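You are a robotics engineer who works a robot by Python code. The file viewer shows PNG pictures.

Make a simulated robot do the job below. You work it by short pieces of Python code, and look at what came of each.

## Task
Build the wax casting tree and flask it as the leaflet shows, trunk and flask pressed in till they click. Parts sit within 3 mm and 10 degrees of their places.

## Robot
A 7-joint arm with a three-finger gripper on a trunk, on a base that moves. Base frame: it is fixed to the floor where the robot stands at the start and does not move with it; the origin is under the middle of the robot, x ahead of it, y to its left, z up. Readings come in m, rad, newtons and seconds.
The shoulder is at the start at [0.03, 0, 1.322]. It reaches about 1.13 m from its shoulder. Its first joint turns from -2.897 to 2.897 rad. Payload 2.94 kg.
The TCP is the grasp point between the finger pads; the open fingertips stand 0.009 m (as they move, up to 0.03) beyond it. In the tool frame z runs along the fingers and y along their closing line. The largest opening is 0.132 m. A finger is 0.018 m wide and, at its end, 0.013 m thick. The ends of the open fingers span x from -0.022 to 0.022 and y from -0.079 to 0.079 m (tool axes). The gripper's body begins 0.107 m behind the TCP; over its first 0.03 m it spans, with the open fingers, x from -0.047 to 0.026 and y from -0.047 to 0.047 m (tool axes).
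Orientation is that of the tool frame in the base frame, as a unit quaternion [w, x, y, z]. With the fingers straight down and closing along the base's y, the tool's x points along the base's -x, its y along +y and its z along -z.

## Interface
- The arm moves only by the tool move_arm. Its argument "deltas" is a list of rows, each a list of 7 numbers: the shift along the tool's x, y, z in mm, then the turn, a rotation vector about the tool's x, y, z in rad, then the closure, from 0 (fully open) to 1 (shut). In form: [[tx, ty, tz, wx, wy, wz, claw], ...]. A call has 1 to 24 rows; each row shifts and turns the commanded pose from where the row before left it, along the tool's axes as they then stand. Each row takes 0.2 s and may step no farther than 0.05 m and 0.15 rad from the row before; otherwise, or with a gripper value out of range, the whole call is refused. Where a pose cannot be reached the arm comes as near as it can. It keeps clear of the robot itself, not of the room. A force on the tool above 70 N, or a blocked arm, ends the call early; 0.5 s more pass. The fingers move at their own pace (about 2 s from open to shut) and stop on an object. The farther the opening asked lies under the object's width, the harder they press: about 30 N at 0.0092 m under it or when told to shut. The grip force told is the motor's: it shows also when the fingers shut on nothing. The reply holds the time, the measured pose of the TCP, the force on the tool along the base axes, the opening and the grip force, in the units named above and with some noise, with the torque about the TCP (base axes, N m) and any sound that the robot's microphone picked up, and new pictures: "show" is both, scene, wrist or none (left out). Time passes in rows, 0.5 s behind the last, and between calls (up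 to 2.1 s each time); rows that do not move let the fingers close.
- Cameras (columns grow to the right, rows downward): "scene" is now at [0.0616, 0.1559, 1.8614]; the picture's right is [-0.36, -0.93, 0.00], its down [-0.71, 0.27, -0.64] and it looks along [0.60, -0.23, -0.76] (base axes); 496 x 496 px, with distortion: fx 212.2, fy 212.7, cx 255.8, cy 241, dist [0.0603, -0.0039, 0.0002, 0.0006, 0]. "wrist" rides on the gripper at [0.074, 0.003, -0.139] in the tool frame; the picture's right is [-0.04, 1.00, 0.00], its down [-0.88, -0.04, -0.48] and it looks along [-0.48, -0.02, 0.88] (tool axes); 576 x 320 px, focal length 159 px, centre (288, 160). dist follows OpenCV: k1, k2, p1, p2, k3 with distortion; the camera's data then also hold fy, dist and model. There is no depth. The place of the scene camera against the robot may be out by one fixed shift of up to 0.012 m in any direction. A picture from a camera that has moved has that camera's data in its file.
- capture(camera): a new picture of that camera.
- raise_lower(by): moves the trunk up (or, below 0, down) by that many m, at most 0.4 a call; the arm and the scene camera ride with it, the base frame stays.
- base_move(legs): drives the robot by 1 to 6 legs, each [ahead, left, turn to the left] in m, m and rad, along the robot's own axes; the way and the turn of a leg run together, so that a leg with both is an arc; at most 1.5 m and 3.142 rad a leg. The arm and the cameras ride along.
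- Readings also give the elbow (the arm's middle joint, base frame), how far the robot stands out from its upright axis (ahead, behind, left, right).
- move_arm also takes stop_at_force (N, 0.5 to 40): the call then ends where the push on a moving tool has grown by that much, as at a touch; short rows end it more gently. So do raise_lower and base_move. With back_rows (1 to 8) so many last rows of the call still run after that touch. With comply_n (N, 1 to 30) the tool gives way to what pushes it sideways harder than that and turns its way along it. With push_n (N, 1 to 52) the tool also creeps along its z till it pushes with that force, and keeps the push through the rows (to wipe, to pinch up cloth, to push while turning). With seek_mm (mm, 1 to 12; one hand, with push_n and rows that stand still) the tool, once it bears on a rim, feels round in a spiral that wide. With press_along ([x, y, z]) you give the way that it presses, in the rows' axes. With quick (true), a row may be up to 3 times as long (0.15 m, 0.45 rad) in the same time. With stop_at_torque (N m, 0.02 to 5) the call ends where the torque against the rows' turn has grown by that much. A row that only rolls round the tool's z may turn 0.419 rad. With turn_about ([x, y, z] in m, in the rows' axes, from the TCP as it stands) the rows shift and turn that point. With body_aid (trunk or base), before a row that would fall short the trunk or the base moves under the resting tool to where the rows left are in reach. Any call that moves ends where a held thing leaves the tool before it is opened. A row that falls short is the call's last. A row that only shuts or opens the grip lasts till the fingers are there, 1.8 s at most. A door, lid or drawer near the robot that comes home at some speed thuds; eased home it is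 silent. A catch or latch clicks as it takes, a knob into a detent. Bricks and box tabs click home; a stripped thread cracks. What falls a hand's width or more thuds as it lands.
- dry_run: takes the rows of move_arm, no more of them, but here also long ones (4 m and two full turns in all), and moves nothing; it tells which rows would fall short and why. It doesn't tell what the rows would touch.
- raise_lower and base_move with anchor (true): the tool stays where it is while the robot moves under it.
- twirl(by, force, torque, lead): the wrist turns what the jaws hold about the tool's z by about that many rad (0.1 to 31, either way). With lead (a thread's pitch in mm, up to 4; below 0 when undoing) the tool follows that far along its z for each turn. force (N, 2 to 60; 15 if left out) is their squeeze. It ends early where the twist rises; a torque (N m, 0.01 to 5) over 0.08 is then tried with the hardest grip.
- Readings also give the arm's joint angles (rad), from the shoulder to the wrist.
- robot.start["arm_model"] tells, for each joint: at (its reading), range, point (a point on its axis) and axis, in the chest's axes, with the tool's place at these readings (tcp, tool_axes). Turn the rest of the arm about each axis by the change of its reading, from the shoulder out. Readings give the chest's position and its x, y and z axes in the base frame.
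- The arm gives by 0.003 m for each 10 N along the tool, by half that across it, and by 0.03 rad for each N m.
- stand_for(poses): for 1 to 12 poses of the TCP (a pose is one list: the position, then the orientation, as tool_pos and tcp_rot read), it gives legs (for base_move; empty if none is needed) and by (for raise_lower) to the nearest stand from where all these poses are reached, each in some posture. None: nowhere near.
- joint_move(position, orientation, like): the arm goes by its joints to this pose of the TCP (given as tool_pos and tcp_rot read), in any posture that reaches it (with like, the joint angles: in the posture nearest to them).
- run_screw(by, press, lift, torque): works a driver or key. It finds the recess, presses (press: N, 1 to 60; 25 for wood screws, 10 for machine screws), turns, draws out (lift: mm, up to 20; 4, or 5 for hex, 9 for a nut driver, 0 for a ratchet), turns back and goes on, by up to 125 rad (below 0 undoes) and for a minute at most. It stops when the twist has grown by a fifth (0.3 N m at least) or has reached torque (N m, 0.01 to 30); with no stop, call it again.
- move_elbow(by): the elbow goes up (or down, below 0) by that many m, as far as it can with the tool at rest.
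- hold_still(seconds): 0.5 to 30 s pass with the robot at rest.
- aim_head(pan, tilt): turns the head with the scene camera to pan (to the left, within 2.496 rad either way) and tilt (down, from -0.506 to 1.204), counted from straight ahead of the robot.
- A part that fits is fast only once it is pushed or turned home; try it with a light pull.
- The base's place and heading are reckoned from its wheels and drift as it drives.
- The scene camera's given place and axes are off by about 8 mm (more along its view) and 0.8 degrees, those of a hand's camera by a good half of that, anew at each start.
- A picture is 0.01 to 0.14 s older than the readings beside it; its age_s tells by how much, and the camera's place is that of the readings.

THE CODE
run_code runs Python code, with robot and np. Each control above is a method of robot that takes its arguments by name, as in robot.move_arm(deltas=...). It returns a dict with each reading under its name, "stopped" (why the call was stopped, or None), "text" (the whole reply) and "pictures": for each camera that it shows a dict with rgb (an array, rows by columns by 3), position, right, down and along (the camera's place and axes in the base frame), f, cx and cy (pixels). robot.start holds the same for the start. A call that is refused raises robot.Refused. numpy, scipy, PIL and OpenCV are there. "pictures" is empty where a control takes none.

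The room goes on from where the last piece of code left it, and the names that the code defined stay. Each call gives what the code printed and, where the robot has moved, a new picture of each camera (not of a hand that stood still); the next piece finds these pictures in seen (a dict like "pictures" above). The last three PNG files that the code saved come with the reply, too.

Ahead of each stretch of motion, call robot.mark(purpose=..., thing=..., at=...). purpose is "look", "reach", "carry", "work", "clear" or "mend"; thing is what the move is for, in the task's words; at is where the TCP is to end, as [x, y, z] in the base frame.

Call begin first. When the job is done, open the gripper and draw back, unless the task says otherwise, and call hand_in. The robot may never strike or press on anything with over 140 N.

Request:
begin()

```text
The code runs in /workdir/runs/start0.
time_s: 0.0
tool_pos: [0.4149, -0.2571, 1.1639]
tcp_rot: [-0.001, 0.0, 1.0, 0.0]
ft_force: [-0.6, 0.0, 0.4]
wrist_torque: [0.0, 0.02, -0.01]
finger_gap: 0.1319
gripper_force: 0.1
joint angles: [0.592, -0.031, 0.609, 1.822, 0.002, 0.742, -0.593]
elbow: [0.1551, -0.0824, 1.7126]
trunk travel left (down, up): [-0.386, 0.154]
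robot x, y, heading: [0.0003, -0.0023, 0.0]
stands out: [0.482, 0.27, 0.273, 0.346]
chest position: [0.0032, -0.0009, 1.3213]
chest axes: [[1.0, 0.0, -0.0031], [0.0, 1.0, 0.0008], [0.0031, -0.0008, 1.0]]
head pan, tilt: [-0.363, 0.867]
at 0 s; pictures: scene, wrist
```

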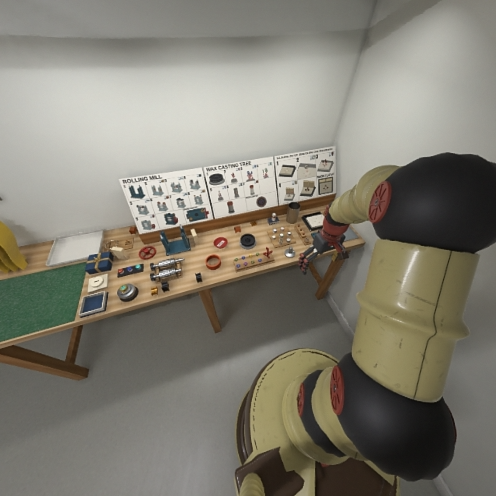

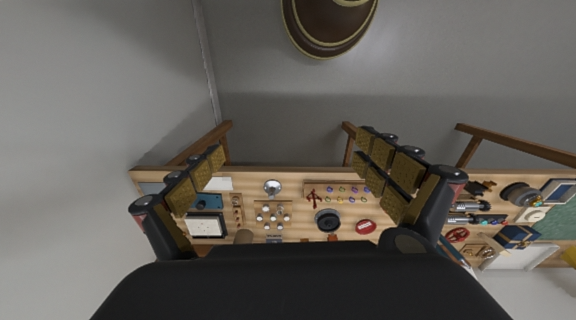

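```python
from PIL import Image
import cv2, json
print(robot.start.keys())
print(robot.start['text'])
print(robot.start['arm_model'])
for k,p in robot.start['pictures'].items():
    print(k,{a:b for a,b in p.items() if a!='rgb'})
def crop(p,box,s,name):
    rgb = p['rgb'] if isinstance(p,dict) else p
    im=Image.fromarray(np.asarray(rgb).astype(np.uint8)).crop(box)
    im=im.resize((int(im.width*s),int(im.height*s)),Image.BICUBIC); im.save(name)
crop(robot.start['pictures']['scene'],(180,130,350,300),6,'a.png')
crop(robot.start['pictures']['wrist'],(200,150,400,260),5,'b.png')
```

```text
dict_keys(['stopped', 'text', 'time_s', 'tool_pos', 'tcp_rot', 'ft_force', 'wrist_torque', 'finger_gap', 'gripper_force', 'joint angles', 'elbow', 'trunk travel left (down, up)', 'robot x, y, heading', 'stands out', 'chest position', 'chest axes', 'head pan, tilt', 'pictures', 'arm_model'])
time_s: 0.0
tool_pos: [0.4149, -0.2571, 1.1639]
tcp_rot: [-0.001, 0.0, 1.0, 0.0]
ft_force: [-0.6, 0.0, 0.4]
wrist_torque: [0.0, 0.02, -0.01]
finger_gap: 0.1319
gripper_force: 0.1
joint angles: [0.592, -0.031, 0.609, 1.822, 0.002, 0.742, -0.593]
elbow: [0.1551, -0.0824, 1.7126]
trunk travel left (down, up): [-0.386, 0.154]
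robot x, y, heading: [0.0003, -0.0023, 0.0]
stands out: [0.482, 0.27, 0.273, 0.346]
chest position: [0.0032, -0.0009, 1.3213]
chest axes: [[1.0, 0.0, -0.0031], [0.0, 1.0, 0.0008], [0.0031, -0.0008, 1.0]]
head pan, tilt: [-0.363, 0.867]
{'at': [0.59149, -0.03194, 0.60947, 1.82143, 0.00157, 0.74107, -0.59254], 'range': [[-2.86234, 2.86234], [-1.46608, 2.05949], [-0.45379, 1.65806], [0.03491, 2.56563], [-2.86234, 2.86234], [-2.00713, 2.00713], [-3.00197, 3.00197]], 'point': [[0.0264, 0.0009, -0.1768], [0.0259, 0.001, 0.0012], [0.0193, 0.0052, 0.2246], [0.149, -0.0821, 0.3897], [0.2488, -0.1491, 0.3209], [0.407, -0.2551, 0.1147], [0.4074, -0.2552, 0.0447]], 'axis': [[0.0031, -0.0008, -1.0], [0.5576, 0.8301, 0.0011], [0.5576, 0.8301, 0.0011], [0.5576, 0.8301, 0.0011], [0.5637, -0.3777, -0.7345], [0.5586, 0.8295, 0.0022], [0.0052, -0.0009, -1.0]], 'slides': [False, False, False, False, False, False, False], 'tcp': [0.4084, -0.2553, -0.1533], 'tool_axes': [[-1.0, 0.0, -0.0052], [0.0, 1.0, -0.0009], [0.0052, -0.0009, -1.0]]}
scene {'position': array([0.0616, 0.1559, 1.8614]), 'right': array([-3.554e-01, -9.347e-01,  4.000e-04]), 'down': array([-0.7148,  0.2715, -0.6445]), 'along': array([ 0.6023, -0.2293, -0.7646]), 'f': 212.2, 'cx': 255.8, 'cy': 241.0, 'fy': 212.7, 'dist': array([ 0.0603, -0.0039,  0.0002,  0.0006,  0.    ]), 'model': 'radial', 'age_s': 0.045}
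wrist {'position': array([ 0.3419, -0.2545,  1.3023]), 'right': array([4.270e-02, 9.991e-01, 7.000e-04]), 'down': array([ 0.8796, -0.0379,  0.4742]), 'along': array([ 0.4738, -0.0197, -0.8804]), 'f': 159.1, 'cx': 288.0, 'cy': 160.0, 'age_s': 0.037}
at 0 s; pictures: a.png, b.png
```

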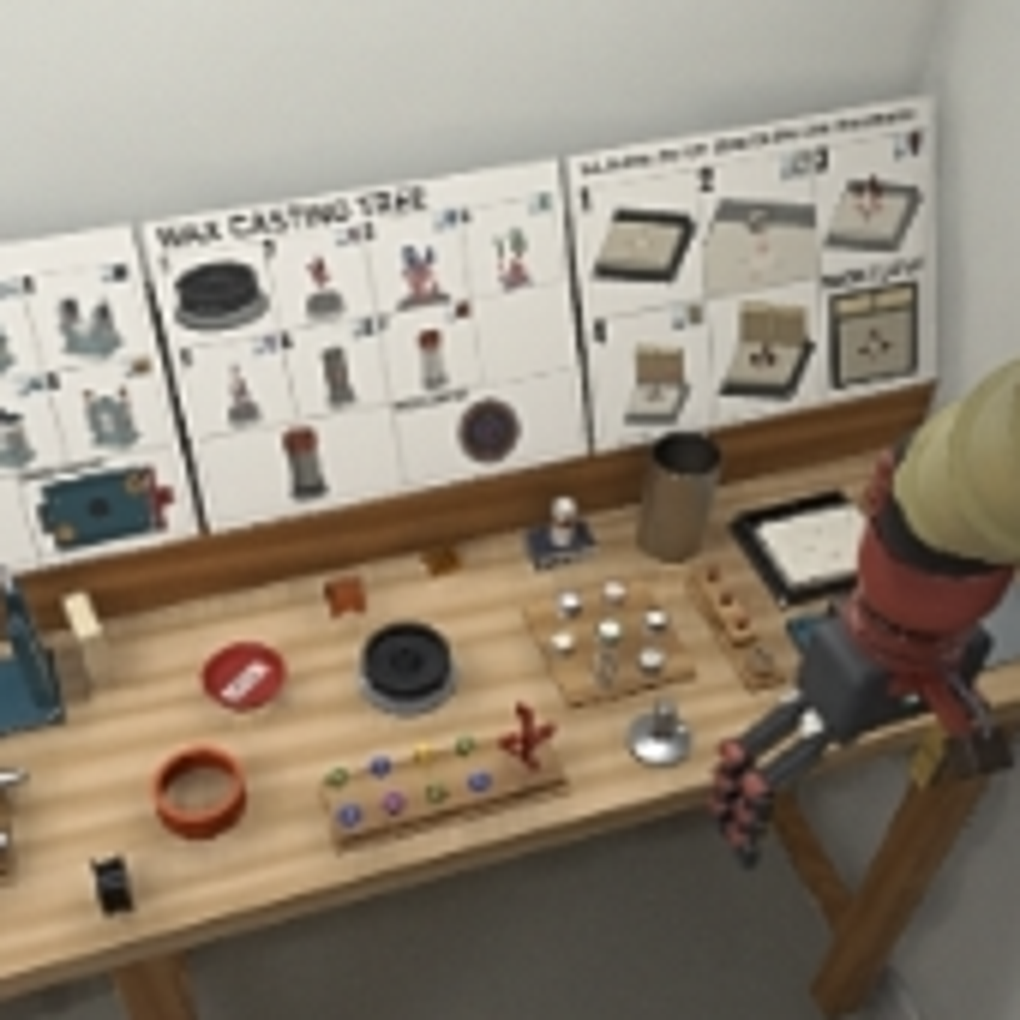

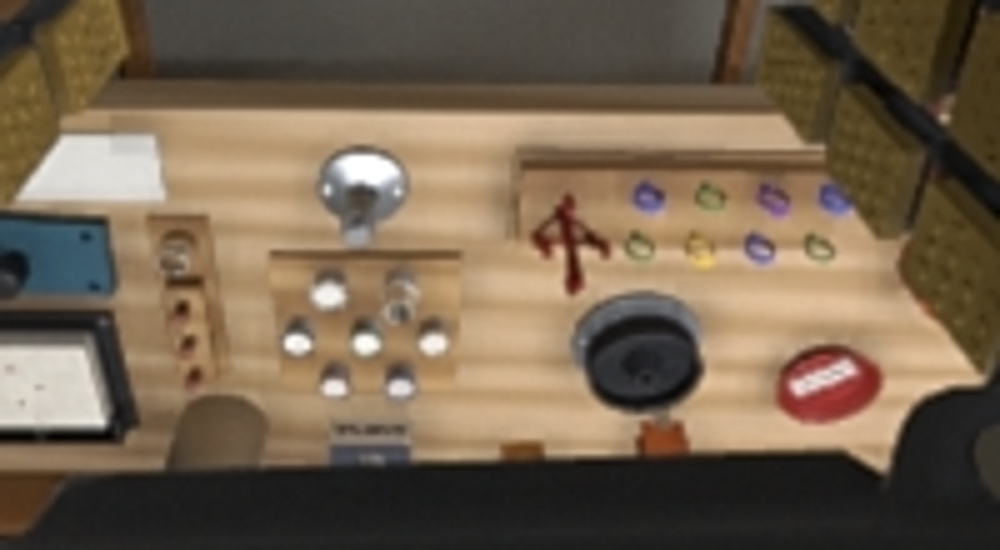

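```python
from scipy.spatial.transform import Rotation as Rot
def ray(p,u,v):
    f=p['f']; fy=p.get('fy',f)
    if 'dist' in p:
        K=np.array([[f,0,p['cx']],[0,fy,p['cy']],[0,0,1]])
        x,y=cv2.undistortPoints(np.array([[[u,v]]],float),K,np.array(p['dist'],float))[0,0]
    else:
        x=(u-p['cx'])/f; y=(v-p['cy'])/fy
    d=np.array(p['along'])+x*np.array(p['right'])+y*np.array(p['down'])
    return np.array(p['position'],float), d/np.linalg.norm(d)
def proj(p,P):
    P=np.atleast_2d(np.array(P,float))-np.array(p['position'])
    z=P@np.array(p['along']); x=P@np.array(p['right'])/z; y=P@np.array(p['down'])/z
    f=p['f']; fy=p.get('fy',f)
    if 'dist' in p:
        k1,k2,p1,p2,k3=p['dist']; r2=x*x+y*y; k=1+k1*r2+k2*r2**2+k3*r2**3
        x,y=x*k+2*p1*x*y+p2*(r2+2*x*x), y*k+p1*(r2+2*y*y)+2*p2*x*y
    return np.stack([p['cx']+f*x,p['cy']+fy*y],1).squeeze()
def onz(p,u,v,z):
    o,d=ray(p,u,v); return o+d*(z-o[2])/d[2]
def tri(obs):
    A=np.zeros((3,3));b=np.zeros(3);R=[]
    for p,u,v in obs:
        o,d=ray(p,u,v);M=np.eye(3)-np.outer(d,d);A+=M;b+=M@o;R.append((o,M))
    X=np.linalg.solve(A,b)
    return X,[round(float(np.linalg.norm(M@(X-o))),4) for o,M in R]
np.set_printoptions(precision=4,suppress=True,linewidth=150)
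S0=robot.start['pictures']['scene'];W0=robot.start['pictures']['wrist']
for n,a,b in [('base',(406,662),(642,362)),('redlid',(245,678),(828,380)),('blue',(479,781),(648,197)),('yellow',(423,755),(700,249)),('trunktop',(521,707),(575,290)),('orange',(344,595),(663,438))]:
    print(n,tri([(S0,180+a[0]/6,130+a[1]/6),(W0,200+b[0]/5,150+b[1]/5)]))
```

```text
base (array([ 0.8955, -0.1068,  0.8362]), [0.0025, 0.0025])
redlid (array([0.9373, 0.0583, 0.8293]), [0.0002, 0.0002])
blue (array([ 0.7174, -0.119 ,  0.8441]), [0.0009, 0.0009])
yellow (array([ 0.7629, -0.0778,  0.8496]), [0.0002, 0.0002])
trunktop (array([ 0.7554, -0.1771,  0.8922]), [0.0014, 0.0014])
orange (array([ 1.0196, -0.0759,  0.8226]), [0.001, 0.001])
at 0 s; pictures: none, as the robot has not moved
```

```python
def cap(cam,n=6):
    ims=[];
    for i in range(n):
        r=robot.capture(camera=cam); p=r['pictures'][cam]; ims.append(p)
    q=dict(ims[-1]); q['rgb']=np.mean([np.asarray(i['rgb'],float) for i in ims],0)
    for k in ['position','right','down','along']:
        q[k]=np.mean([i[k] for i in ims],0)
    q['sd']=np.std([i['position'] for i in ims],0)
    q['r']=r
    return q
S=cap('scene',8); print(S['r']['text'], S['sd'], S['r'].keys())
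crop(S,(198,150,285,225),11,'a.png')
for n,uv,z in [('leg',(219,331),0),('leg2',(320,299),0),('edge1',(200,288),0.81),('edge2',(300,262),0.81),('wallfloor',(350,335),0),('flaskbottom',(292,220),0.81),('collar',(213.3,262),0.83),('backedge',(230,228),0.81),('backedge',(280,215),0.81)]:
    print(n,onz(S,*uv,z))
for uv in [(203.5,167),(273,156.5),(214.5,219),(278,206)]:
    o,d=ray(S,*uv)
    print([o+d*(x-o[0])/d[0] for x in (1.1,1.15,1.2,1.25)])
```

```text
taken [0. 0. 0.] dict_keys(['stopped', 'text', 'taken', 'pictures'])
leg [0.7176 0.2359 0.    ]
leg2 [ 0.6625 -0.7087  0.    ]
edge1 [0.6862 0.2423 0.81  ]
edge2 [ 0.6435 -0.3477  0.81  ]
wallfloor [ 0.3102 -0.7678  0.    ]
flaskbottom [ 0.9798 -0.4666  0.81  ]
collar [0.8125 0.1361 0.83  ]
backedge [ 1.0606 -0.0359  0.81  ]
backedge [ 1.0565 -0.4095  0.81  ]
[array([1.1   , 0.0508, 1.2588]), array([1.15  , 0.0457, 1.2298]), array([1.2   , 0.0407, 1.2008]), array([1.25  , 0.0356, 1.1718])]
[array([ 1.1   , -0.3433,  1.2409]), array([ 1.15  , -0.3674,  1.2111]), array([ 1.2   , -0.3914,  1.1812]), array([ 1.25  , -0.4154,  1.1513])]
[array([1.1   , 0.0502, 0.8883]), array([1.15  , 0.0451, 0.8415]), array([1.2   , 0.04  , 0.7946]), array([1.25  , 0.0349, 0.7477])]
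[array([ 1.1   , -0.4091,  0.8592]), array([ 1.15  , -0.4363,  0.811 ]), array([ 1.2   , -0.4635,  0.7627]), array([ 1.25  , -0.4908,  0.7145])]
at 0 s; pictures: a.png
```

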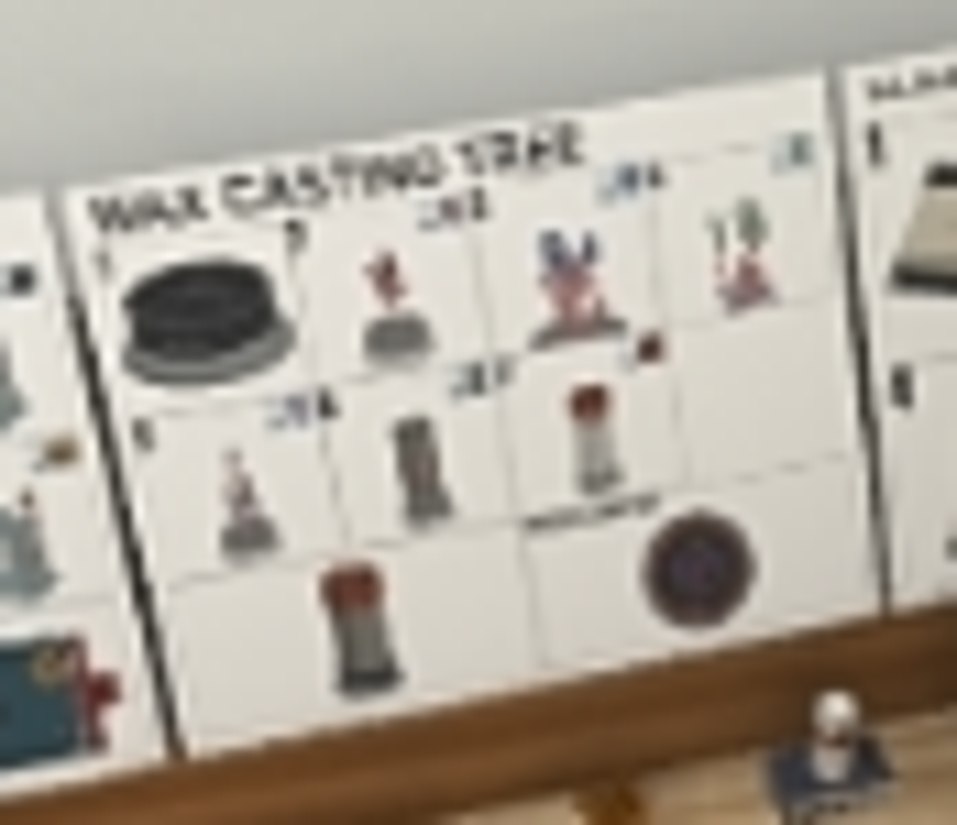

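```python
robot.mark(purpose='reach',thing='wax casting tree kit and leaflet',at=[0.70,-0.41,1.164])
r=robot.base_move(legs=[[0.28,-0.15,0]]); print(r['text'])
S1=cap('scene',8); W1=cap('wrist',8)
crop(S1,(110,110,340,340),4.5,'a.png'); crop(W1,(200,60,480,250),4,'b.png')
```

```text
time_s: 2.9
tool_pos: [0.6892, -0.4089, 1.1654]
tcp_rot: [0.0, 0.0, 1.0, 0.001]
ft_force: [0.7, 0.7, -0.2]
wrist_torque: [0.03, -0.05, -0.01]
finger_gap: 0.1319
gripper_force: 0.1
joint angles: [0.593, -0.035, 0.609, 1.824, 0.002, 0.742, -0.595]
elbow: [0.4303, -0.2345, 1.7099]
trunk travel left (down, up): [-0.386, 0.154]
robot x, y, heading: [0.2768, -0.1524, 0.001]
stands out: [0.48, 0.271, 0.274, 0.345]
chest position: [0.2798, -0.1515, 1.321]
chest axes: [[1.0, -0.0005, -0.0022], [0.0005, 1.0, 0.0003], [0.0022, -0.0003, 1.0]]
head pan, tilt: [-0.363, 0.867]
at 3 s; pictures: scene, wrist, a.png, b.png
```

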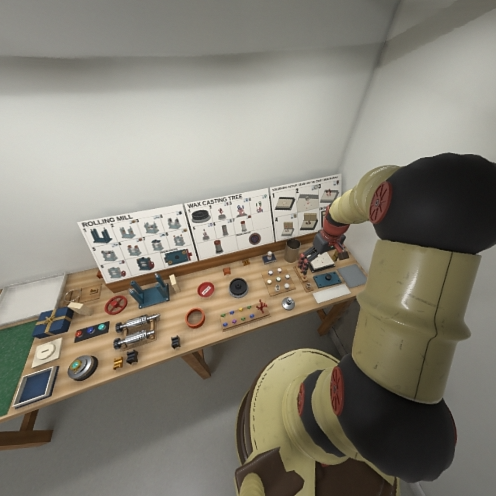

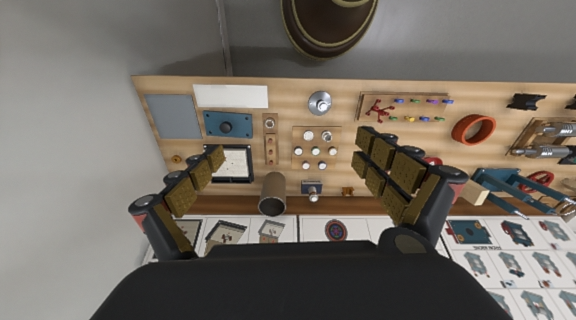

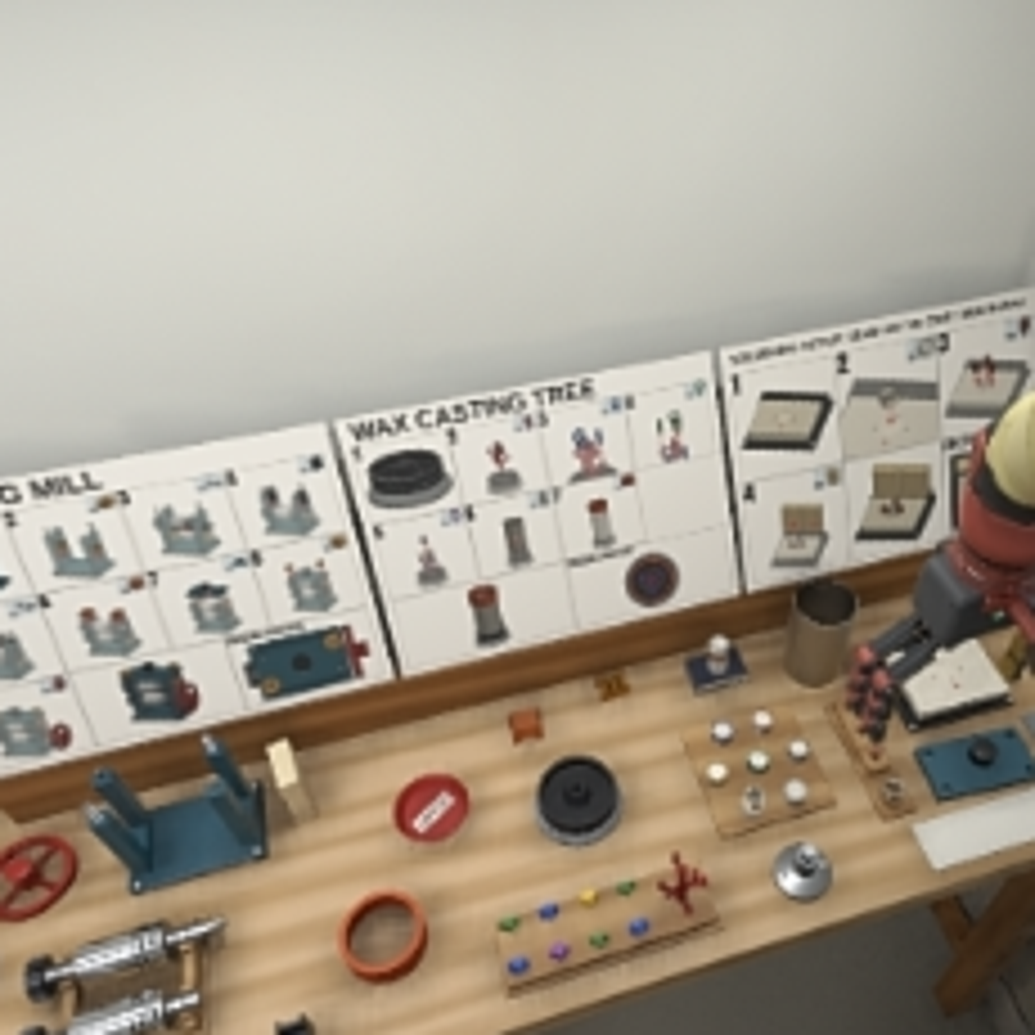

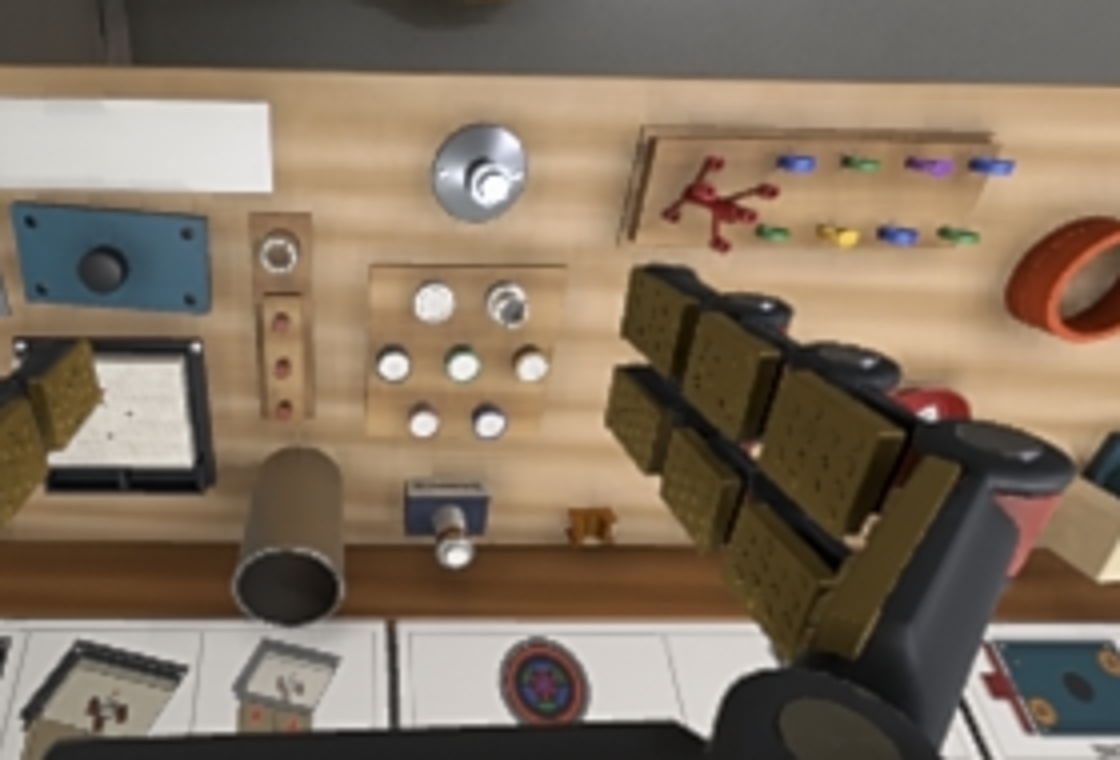

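```python
s0=lambda a,b:(S,198+a/11-.5,150+b/11-.5)
s1=lambda a,b:(S1,110+a/4.5-.5,110+b/4.5-.5)
w1=lambda a,b:(W1,200+a/4-.5,60+b/4-.5)
w0=lambda a,b:(W0,200+a/5-.5,150+b/5-.5)
print('TL',tri([s0(68,188),s1(337,421)]))
print('TR',tri([s0(828,68),s1(712,351)]))
print('BL',tri([s0(187,757),s1(402,678)]))
print('BR',tri([s0(882,612),s1(740,595),w1(398,621)]))
print('fromabove',tri([s0(699,568),s1(652,579),w1(543,681)]))
print('flasktop',tri([s1(827,604),w1(289,587)]))
print('chrome',tri([w0(363,186),w1(480,173)]), tri([s1(803,873),w1(480,173)]))
print('blue',tri([w0(648,197),w1(796,163)]))
print('yellow',tri([w0(700,249),w1(838,235)]))
print('trunktop',tri([w0(574,287),w1(747,214)]))
print('rackcorner',tri([w0(271,252),w1(370,266)]))
```

```text
TL (array([1.1893, 0.0398, 1.2087]), [0.0006, 0.0006])
TR (array([ 1.1666, -0.3748,  1.2062]), [0.0012, 0.0012])
BL (array([1.0422, 0.0548, 0.9476]), [0.0005, 0.0005])
BR (array([ 1.055 , -0.3839,  0.9036]), [0.0055, 0.0046, 0.0023])
fromabove (array([ 1.0781, -0.2689,  0.954 ]), [0.0054, 0.0021, 0.0033])
flasktop (array([ 0.9847, -0.4722,  0.9242]), [0.0031, 0.0031])
chrome (array([ 0.6875, -0.3241,  0.8546]), [0.001, 0.001]) (array([ 0.7003, -0.3144,  0.8247]), [0.0081, 0.0081])
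blue (array([ 0.6863, -0.13  ,  0.8796]), [0.0014, 0.0014])
yellow (array([ 0.733 , -0.0903,  0.8807]), [0.0017, 0.0017])
trunktop (array([ 0.7028, -0.1889,  0.9415]), [0.0003, 0.0003])
rackcorner (array([ 0.7497, -0.3996,  0.8493]), [0.0005, 0.0005])
at 3 s; pictures: none, as the robot has not moved
```

```python
def q2R(q): return Rot.from_quat([q[1],q[2],q[3],q[0]]).as_matrix()
def R2q(R): x,y,z,w=Rot.from_matrix(R).as_quat(); return [w,x,y,z]
R0=np.array([[-1,0,0],[0,1,0],[0,0,-1.]])
def ori(yaw=0,pitch=0,roll=0):
    return Rot.from_euler('z',yaw,degrees=True).as_matrix()@Rot.from_euler('y',-pitch,degrees=True).as_matrix()@Rot.from_euler('x',roll,degrees=True).as_matrix()@R0
class St: pass
st=St(); st.p=np.array(r['tool_pos'],float); st.R=q2R(r['tcp_rot']); st.c=0.0; st.r=r
def rows_to(wps,p=None,R=None,c=None,step=0.04,astep=0.13):
    p=st.p.copy() if p is None else p; R=st.R.copy() if R is None else R; c=st.c if c is None else c
    rows=[]
    for w in wps:
        P=np.array(w.get('p',p),float); Q=w.get('R',R); C=w.get('c',c)
        rv=Rot.from_matrix(R.T@Q).as_rotvec()
        n=max(1,int(np.ceil(np.linalg.norm(P-p)/w.get('step',step)-1e-9)),int(np.ceil(np.linalg.norm(rv)/w.get('astep',astep)-1e-9)),w.get('n',1))
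        dp=(P-p)/n; dR=Rot.from_rotvec(rv/n).as_matrix()
        for i in range(n):
            rows.append([*(R.T@dp*1000),*(rv/n),C]); R=R@dR
        p=P;R=Q;c=C
    return [[float(x) for x in row] for row in rows],p,R,c
def brief(r):
    Rm=q2R(r['tcp_rot'])
    print('t',r['time_s'],'pos',r['tool_pos'],'err mm',(np.array(r['tool_pos'])-st.p)*1000,'rot err deg',np.degrees(Rot.from_matrix(Rm@st.R.T).as_rotvec()).round(2),'F',r['ft_force'],'T',r['wrist_torque'],'gap',r['finger_gap'],'gf',r['gripper_force'],'stopped',r['stopped'])
    known={'stopped','text','time_s','tool_pos','tcp_rot','ft_force','wrist_torque','finger_gap','gripper_force','joint angles','elbow','trunk travel left (down, up)','robot x, y, heading','stands out','chest position','chest axes','head pan, tilt','pictures'}
    for k in r:
        if k not in known: print('   ',k,r[k])
def go(wps,step=0.04,astep=0.13,**kw):
    rows,p,R,c=rows_to(wps,step=step,astep=astep)
    assert len(rows)<=24,len(rows)
    r=robot.move_arm(deltas=rows,**kw)
    st.p,st.R,st.c,st.r=p,R,c,r
    brief(r)
    if r['stopped'] or any(k in kw for k in('push_n','comply_n')):
        st.p=np.array(r['tool_pos'],float); print(r['text'])
    return r
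def dry(wps,**k):
    rows,p,R,c=rows_to(wps,**k); r=robot.dry_run(deltas=rows); print(len(rows),r['text'])
Rm=q2R(r['tcp_rot'])
CAMp=Rm.T@(W1['position']-np.array(r['tool_pos'])); CAMR=Rm.T@np.stack([W1['right'],W1['down'],W1['along']],1)
print(CAMp,CAMR)
def fakecam(p,R):
    M=R@CAMR
    return dict(position=np.array(p)+R@CAMp,right=M[:,0],down=M[:,1],along=M[:,2],f=159.1,cx=288,cy=160)
def leaf(a,b): # a 0..1 left to right, b 0..1 top to bottom
    return np.array([1.165-0.11*b,0.045-0.425*a,1.21-0.29*b])
ims=[]
for p,R in [([0.99,-0.17,1.10],ori(0,60)),([1.01,-0.17,1.13],ori(0,75)),([1.02,-0.17,1.16],ori(0,70))]:
    c=fakecam(p,R); im=W1['rgb'].astype(np.uint8).copy()
    for a in np.linspace(0,1,5):
        cv2.line(im,*[tuple(int(x) for x in proj(c,leaf(a,b))) for b in(0.1,1)],(255,0,0),1)
    for b in (0.1,0.41,0.72,1):
        cv2.line(im,*[tuple(int(x) for x in proj(c,leaf(a,b))) for a in(0,1)],(255,0,0),1)
    ims.append(im); print(c['position']); dry([dict(p=p,R=R)])
Image.fromarray(np.vstack(ims)).save('a.png')
```

```text
[ 0.0726  0.0033 -0.1394] [[-0.0447 -0.8793 -0.4742]
 [ 0.999  -0.0395 -0.0211]
 [-0.0002 -0.4747  0.8802]]
[ 0.833  -0.1667  1.1068]
10 would fall short: row 10 (row 10: joint 3, 5 at its end (1 is at the shoulder); short by 0.021 m and 0.052 rad; another posture of the arm reaches the last pose; with body_aid the robot looks for a place from which the rows are in reach)
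[ 0.8566 -0.1667  1.096 ]
11 would fall short: row 10, 11 (row 10: joint 3, 5 at its end (1 is at the shoulder); short by 0.022 m and 0.07 rad; another posture of the arm reaches the last pose; with body_aid the robot looks for a place from which the rows are in reach)
[ 0.8642 -0.1667  1.1395]
11 would fall short: row 11 (row 11: joint 3, 5 at its end (1 is at the shoulder); short by 0.038 m and 0.122 rad; another posture of the arm reaches the last pose; with body_aid the robot looks for a place from which the rows are in reach)
at 3 s; pictures: scene, wrist, a.png
```

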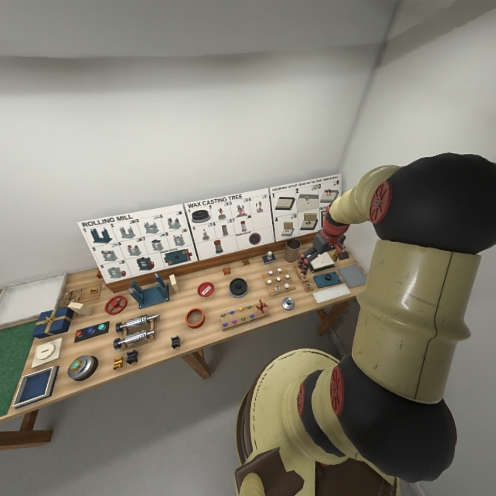

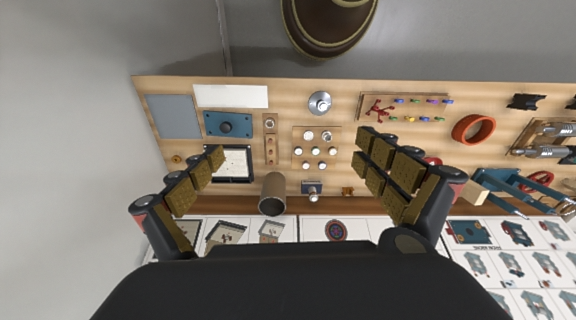

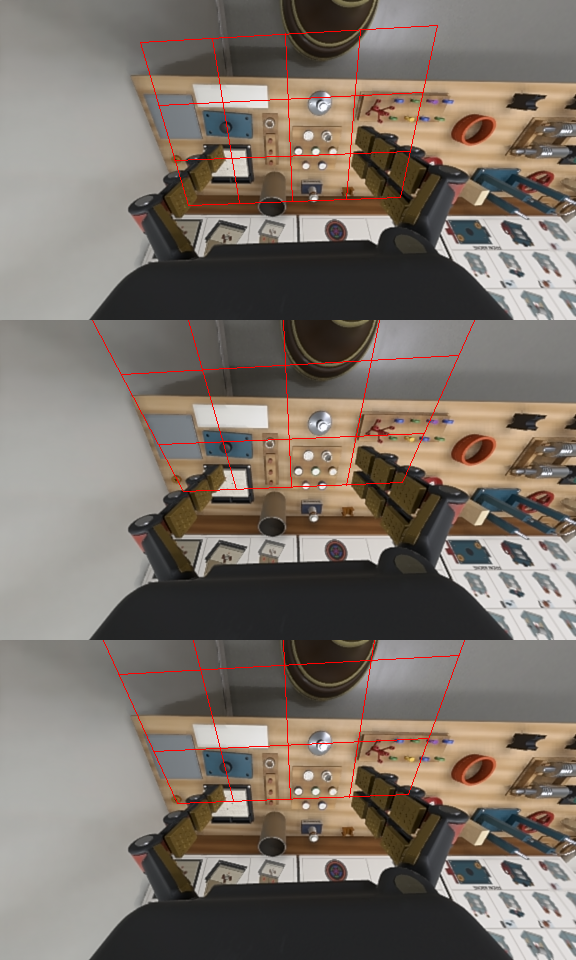

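```python
ims=[]
for p,R in [([1.06,-0.20,1.19],ori(-3.5,45)),([1.06,-0.20,1.16],ori(-3.5,50)),([1.05,-0.20,1.15],ori(-3.5,55))]:
    c=fakecam(p,R); im=W1['rgb'].astype(np.uint8).copy()
    for a in np.linspace(0,1,5):
        cv2.line(im,*[tuple(int(x) for x in proj(c,leaf(a,b))) for b in(0.1,1)],(255,0,0),1)
    for b in (0.1,0.41,0.72,1):
        cv2.line(im,*[tuple(int(x) for x in proj(c,leaf(a,b))) for a in(0,1)],(255,0,0),1)
    ims.append(im); print(c['position']); dry([dict(p=p,R=R)])
Image.fromarray(np.vstack(ims)).save('a.png')
rows,_,_,_=rows_to([dict(p=[1.06,-0.20,1.19],R=ori(-3.5,45))]); print(robot.dry_run(deltas=rows))
```

```text
[ 0.9106 -0.1876  1.2372]
11 every row is in reach
[ 0.907  -0.1874  1.194 ]
11 every row is in reach
[ 0.8947 -0.1872  1.1705]
11 would fall short: row 11 (row 11: joint 3 at its end (1 is at the shoulder); short by 0.025 m and 0.052 rad; another posture of the arm reaches the last pose; with body_aid the robot looks for a place from which the rows are in reach)
{'stopped': None, 'text': 'every row is in reach', 'every row is in reach': '', 'pictures': {}}
at 3 s; pictures: scene, wrist, a.png
```

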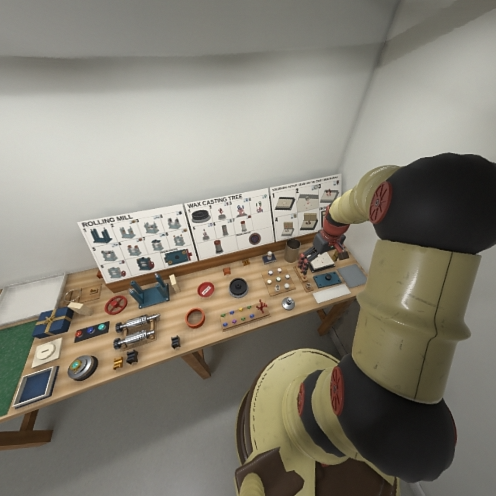

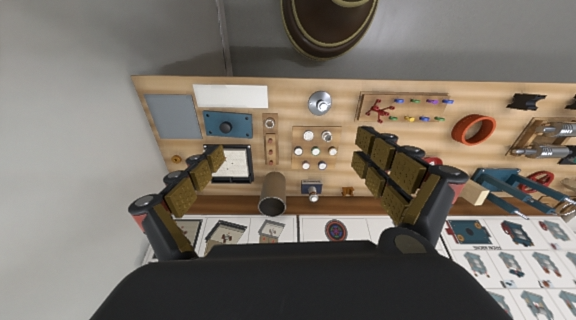

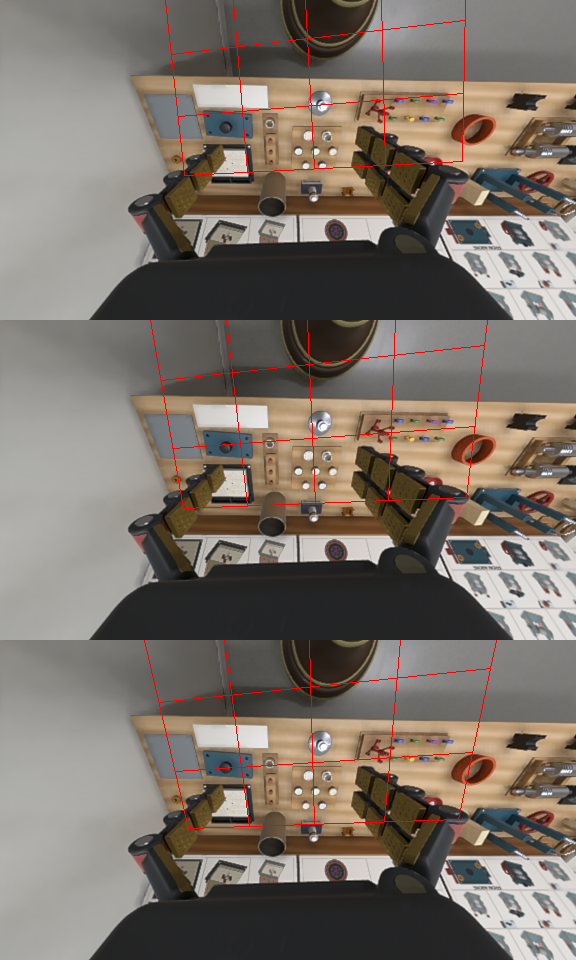

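```python
robot.mark(purpose='look',thing='leaflet',at=[1.065,-0.19,1.195])
r=go([dict(p=[1.065,-0.19,1.195],R=ori(-2,46))]); print(r['joint angles'])
W2=cap('wrist',10); S2=cap('scene',4)
def crop(p,box,s,name,rot=0,gamma=1.0):
    rgb = p['rgb'] if isinstance(p,dict) else p
    a=np.asarray(rgb,np.float32)[box[1]:box[3],box[0]:box[2]]
    a=cv2.resize(a,None,fx=s,fy=s,interpolation=cv2.INTER_LANCZOS4)
    a=255*(np.clip(a,0,255)/255)**gamma
    im=Image.fromarray(a.astype(np.uint8))
    if rot: im=im.rotate(rot,expand=True)
    if name: im.save(name)
    return im
crop(W2,(130,0,480,200),4,'a.png',180)
```

```text
t 6.2 pos [1.0679, -0.1909, 1.1932] err mm [ 2.9 -0.9 -1.8] rot err deg [-0.19  0.1  -0.2 ] F [-0.5, -0.2, 2.0] T [0.01, 0.0, 0.01] gap 0.1319 gf 0.2 stopped None
    joints allow a turn about the tool's z of [5.76, -2.793]
[0.058, 0.099, 0.883, 1.335, 0.585, 0.021, -0.6]
at 6 s; pictures: scene, wrist, a.png
```

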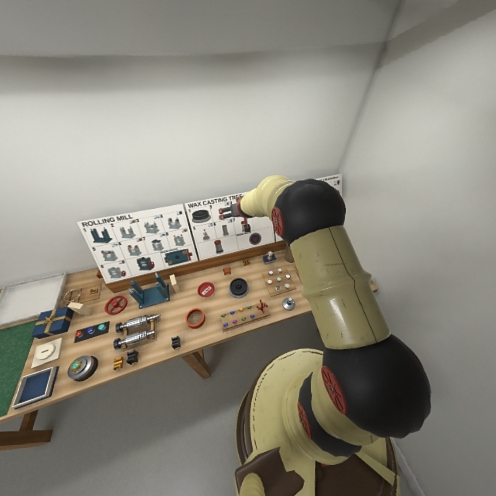

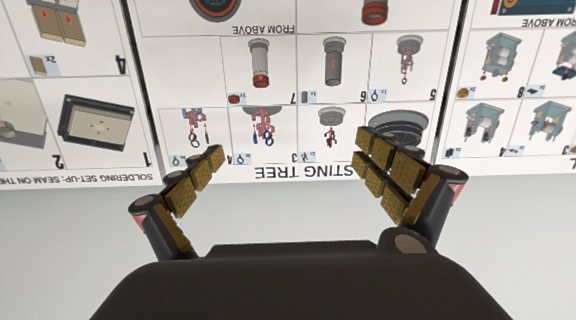

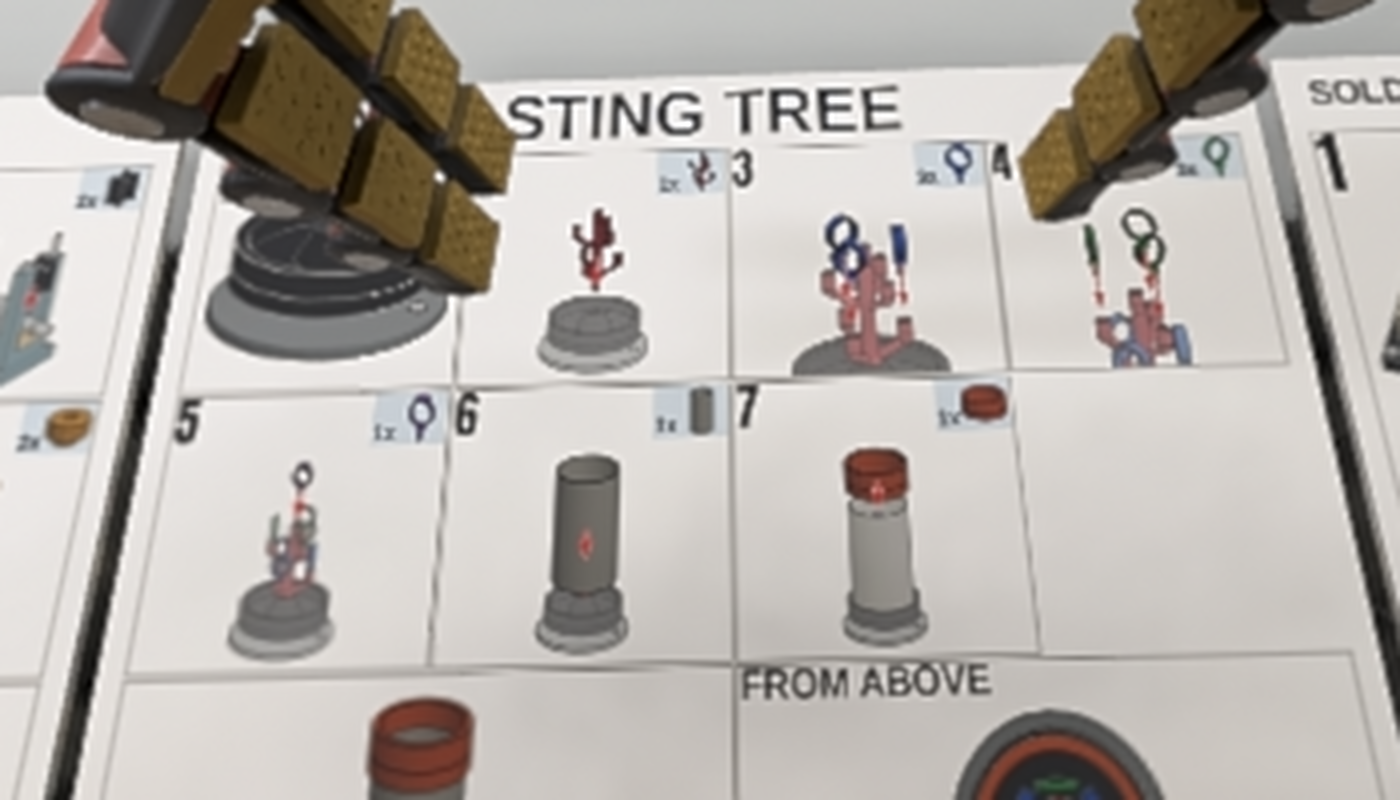

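```python
crop(W2,(160,100,360,170),8,'a.png',180)
crop(W2,(215,25,450,110),7,'b.png',180)
crop(W2,(355,100,440,160),12,'c.png',180,0.7)
```

```text
at 6 s; pictures: a.png, b.png, c.png
```

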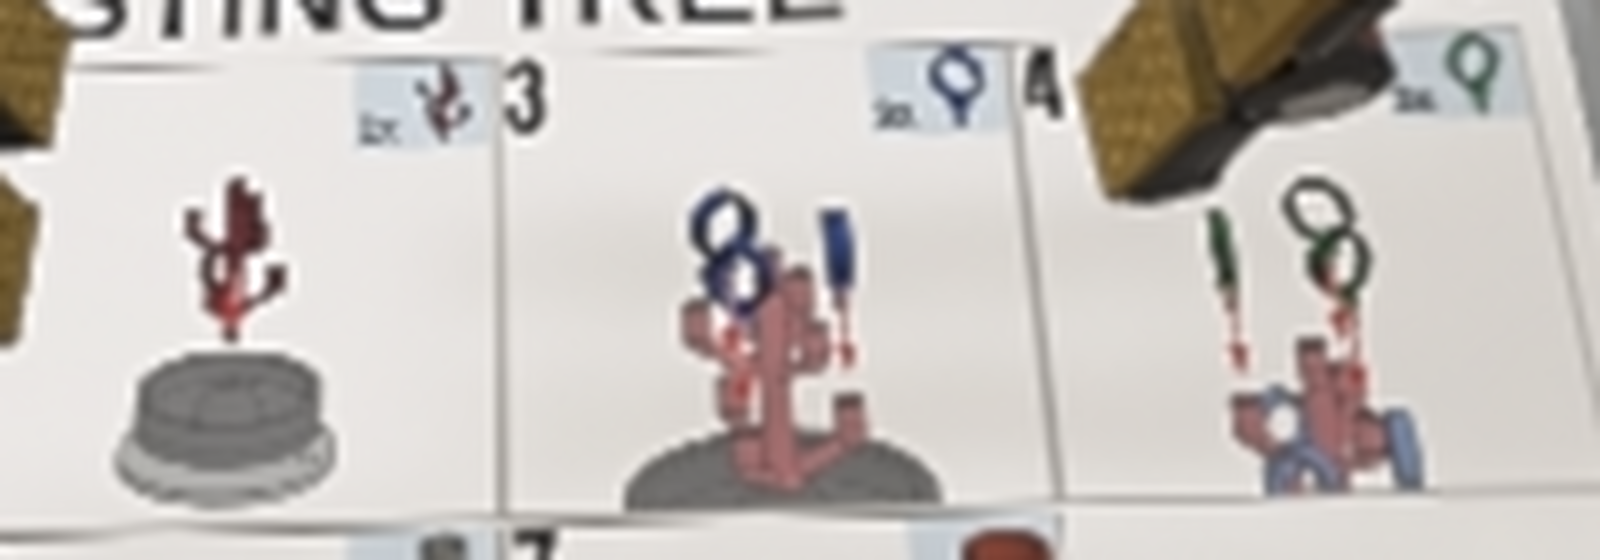

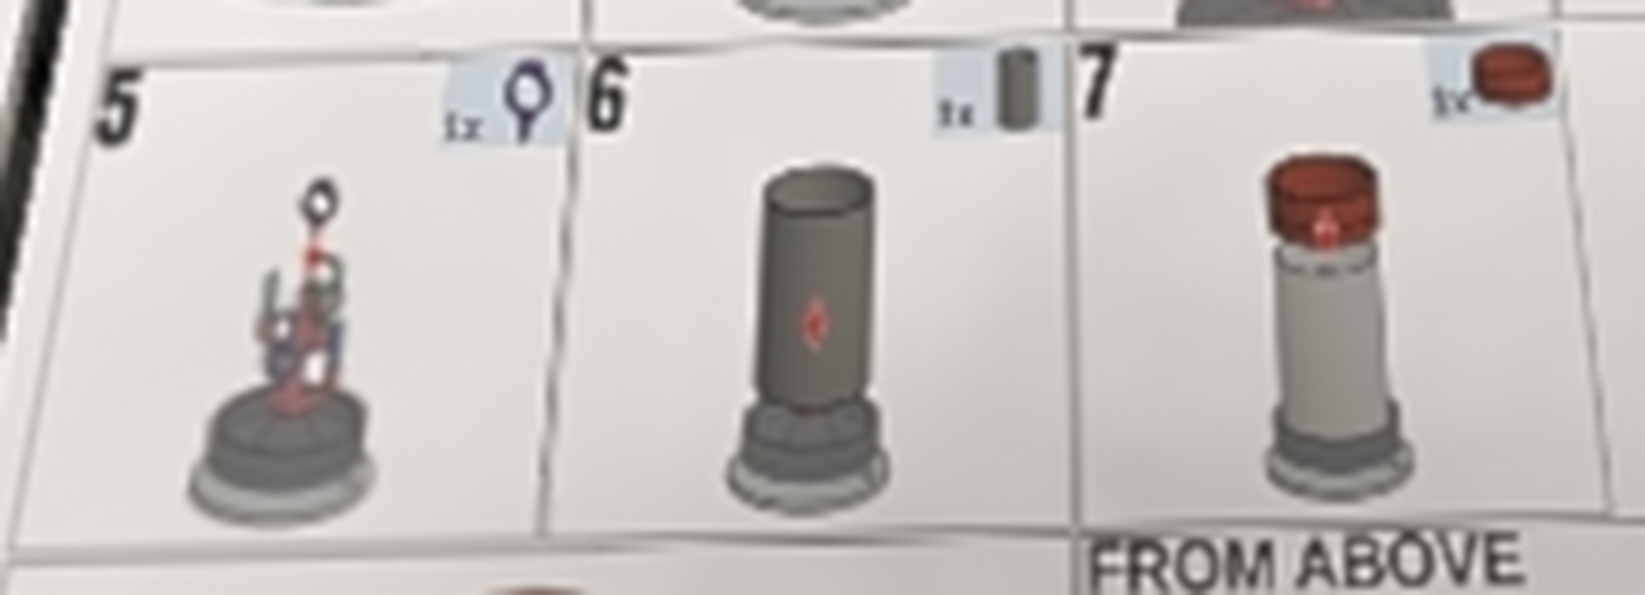

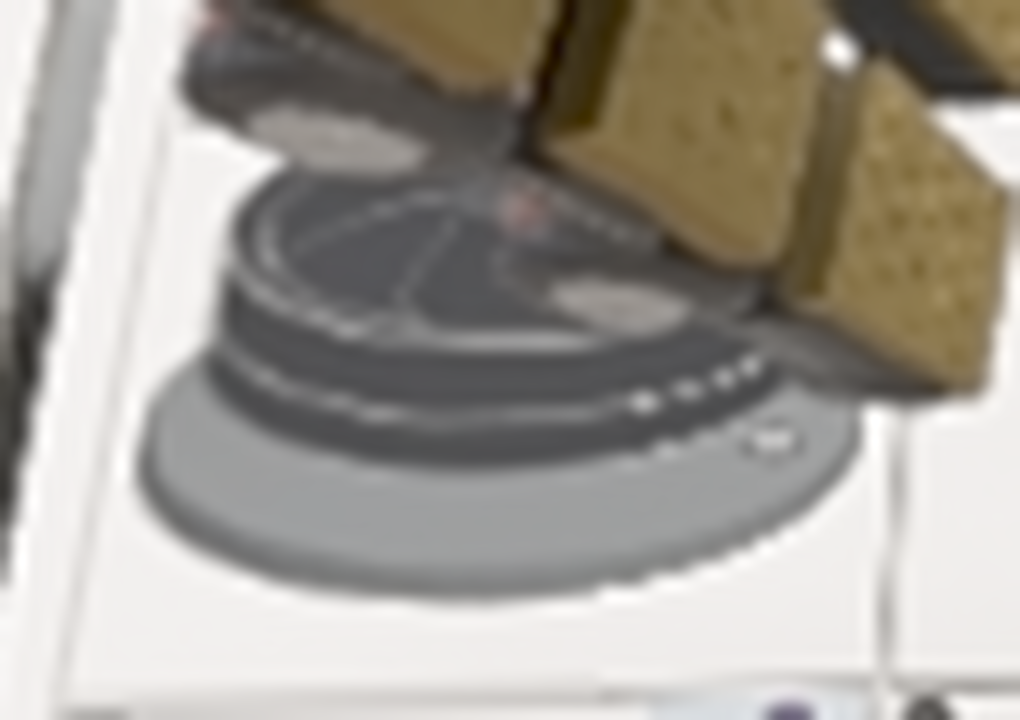

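```python
robot.mark(purpose='look',thing='leaflet view from above and rubber base',at=[0.975,-0.21,0.975])
w=[dict(p=[0.975,-0.21,0.975],R=ori(0,6))]
dry(w)
r=go(w); print(r['joint angles'])
W3=cap('wrist',10)
crop(W3,(200,160,290,245),11,'a.png',180)
crop(W3,(300,0,440,110),8,'b.png',180,0.6)
```

```text
6 every row is in reach
t 8.6 pos [0.9773, -0.2106, 0.9734] err mm [ 2.3 -0.6 -1.6] rot err deg [ 0.01  0.04 -0.11] F [0.1, 0.0, 0.3] T [-0.03, 0.01, -0.03] gap 0.1319 gf 0.1 stopped None
    joints allow a turn about the tool's z of [2.967, -2.793]
[0.093, 0.763, 0.281, 1.491, 0.026, 0.499, -0.113]
at 9 s; pictures: scene, wrist, a.png, b.png
```

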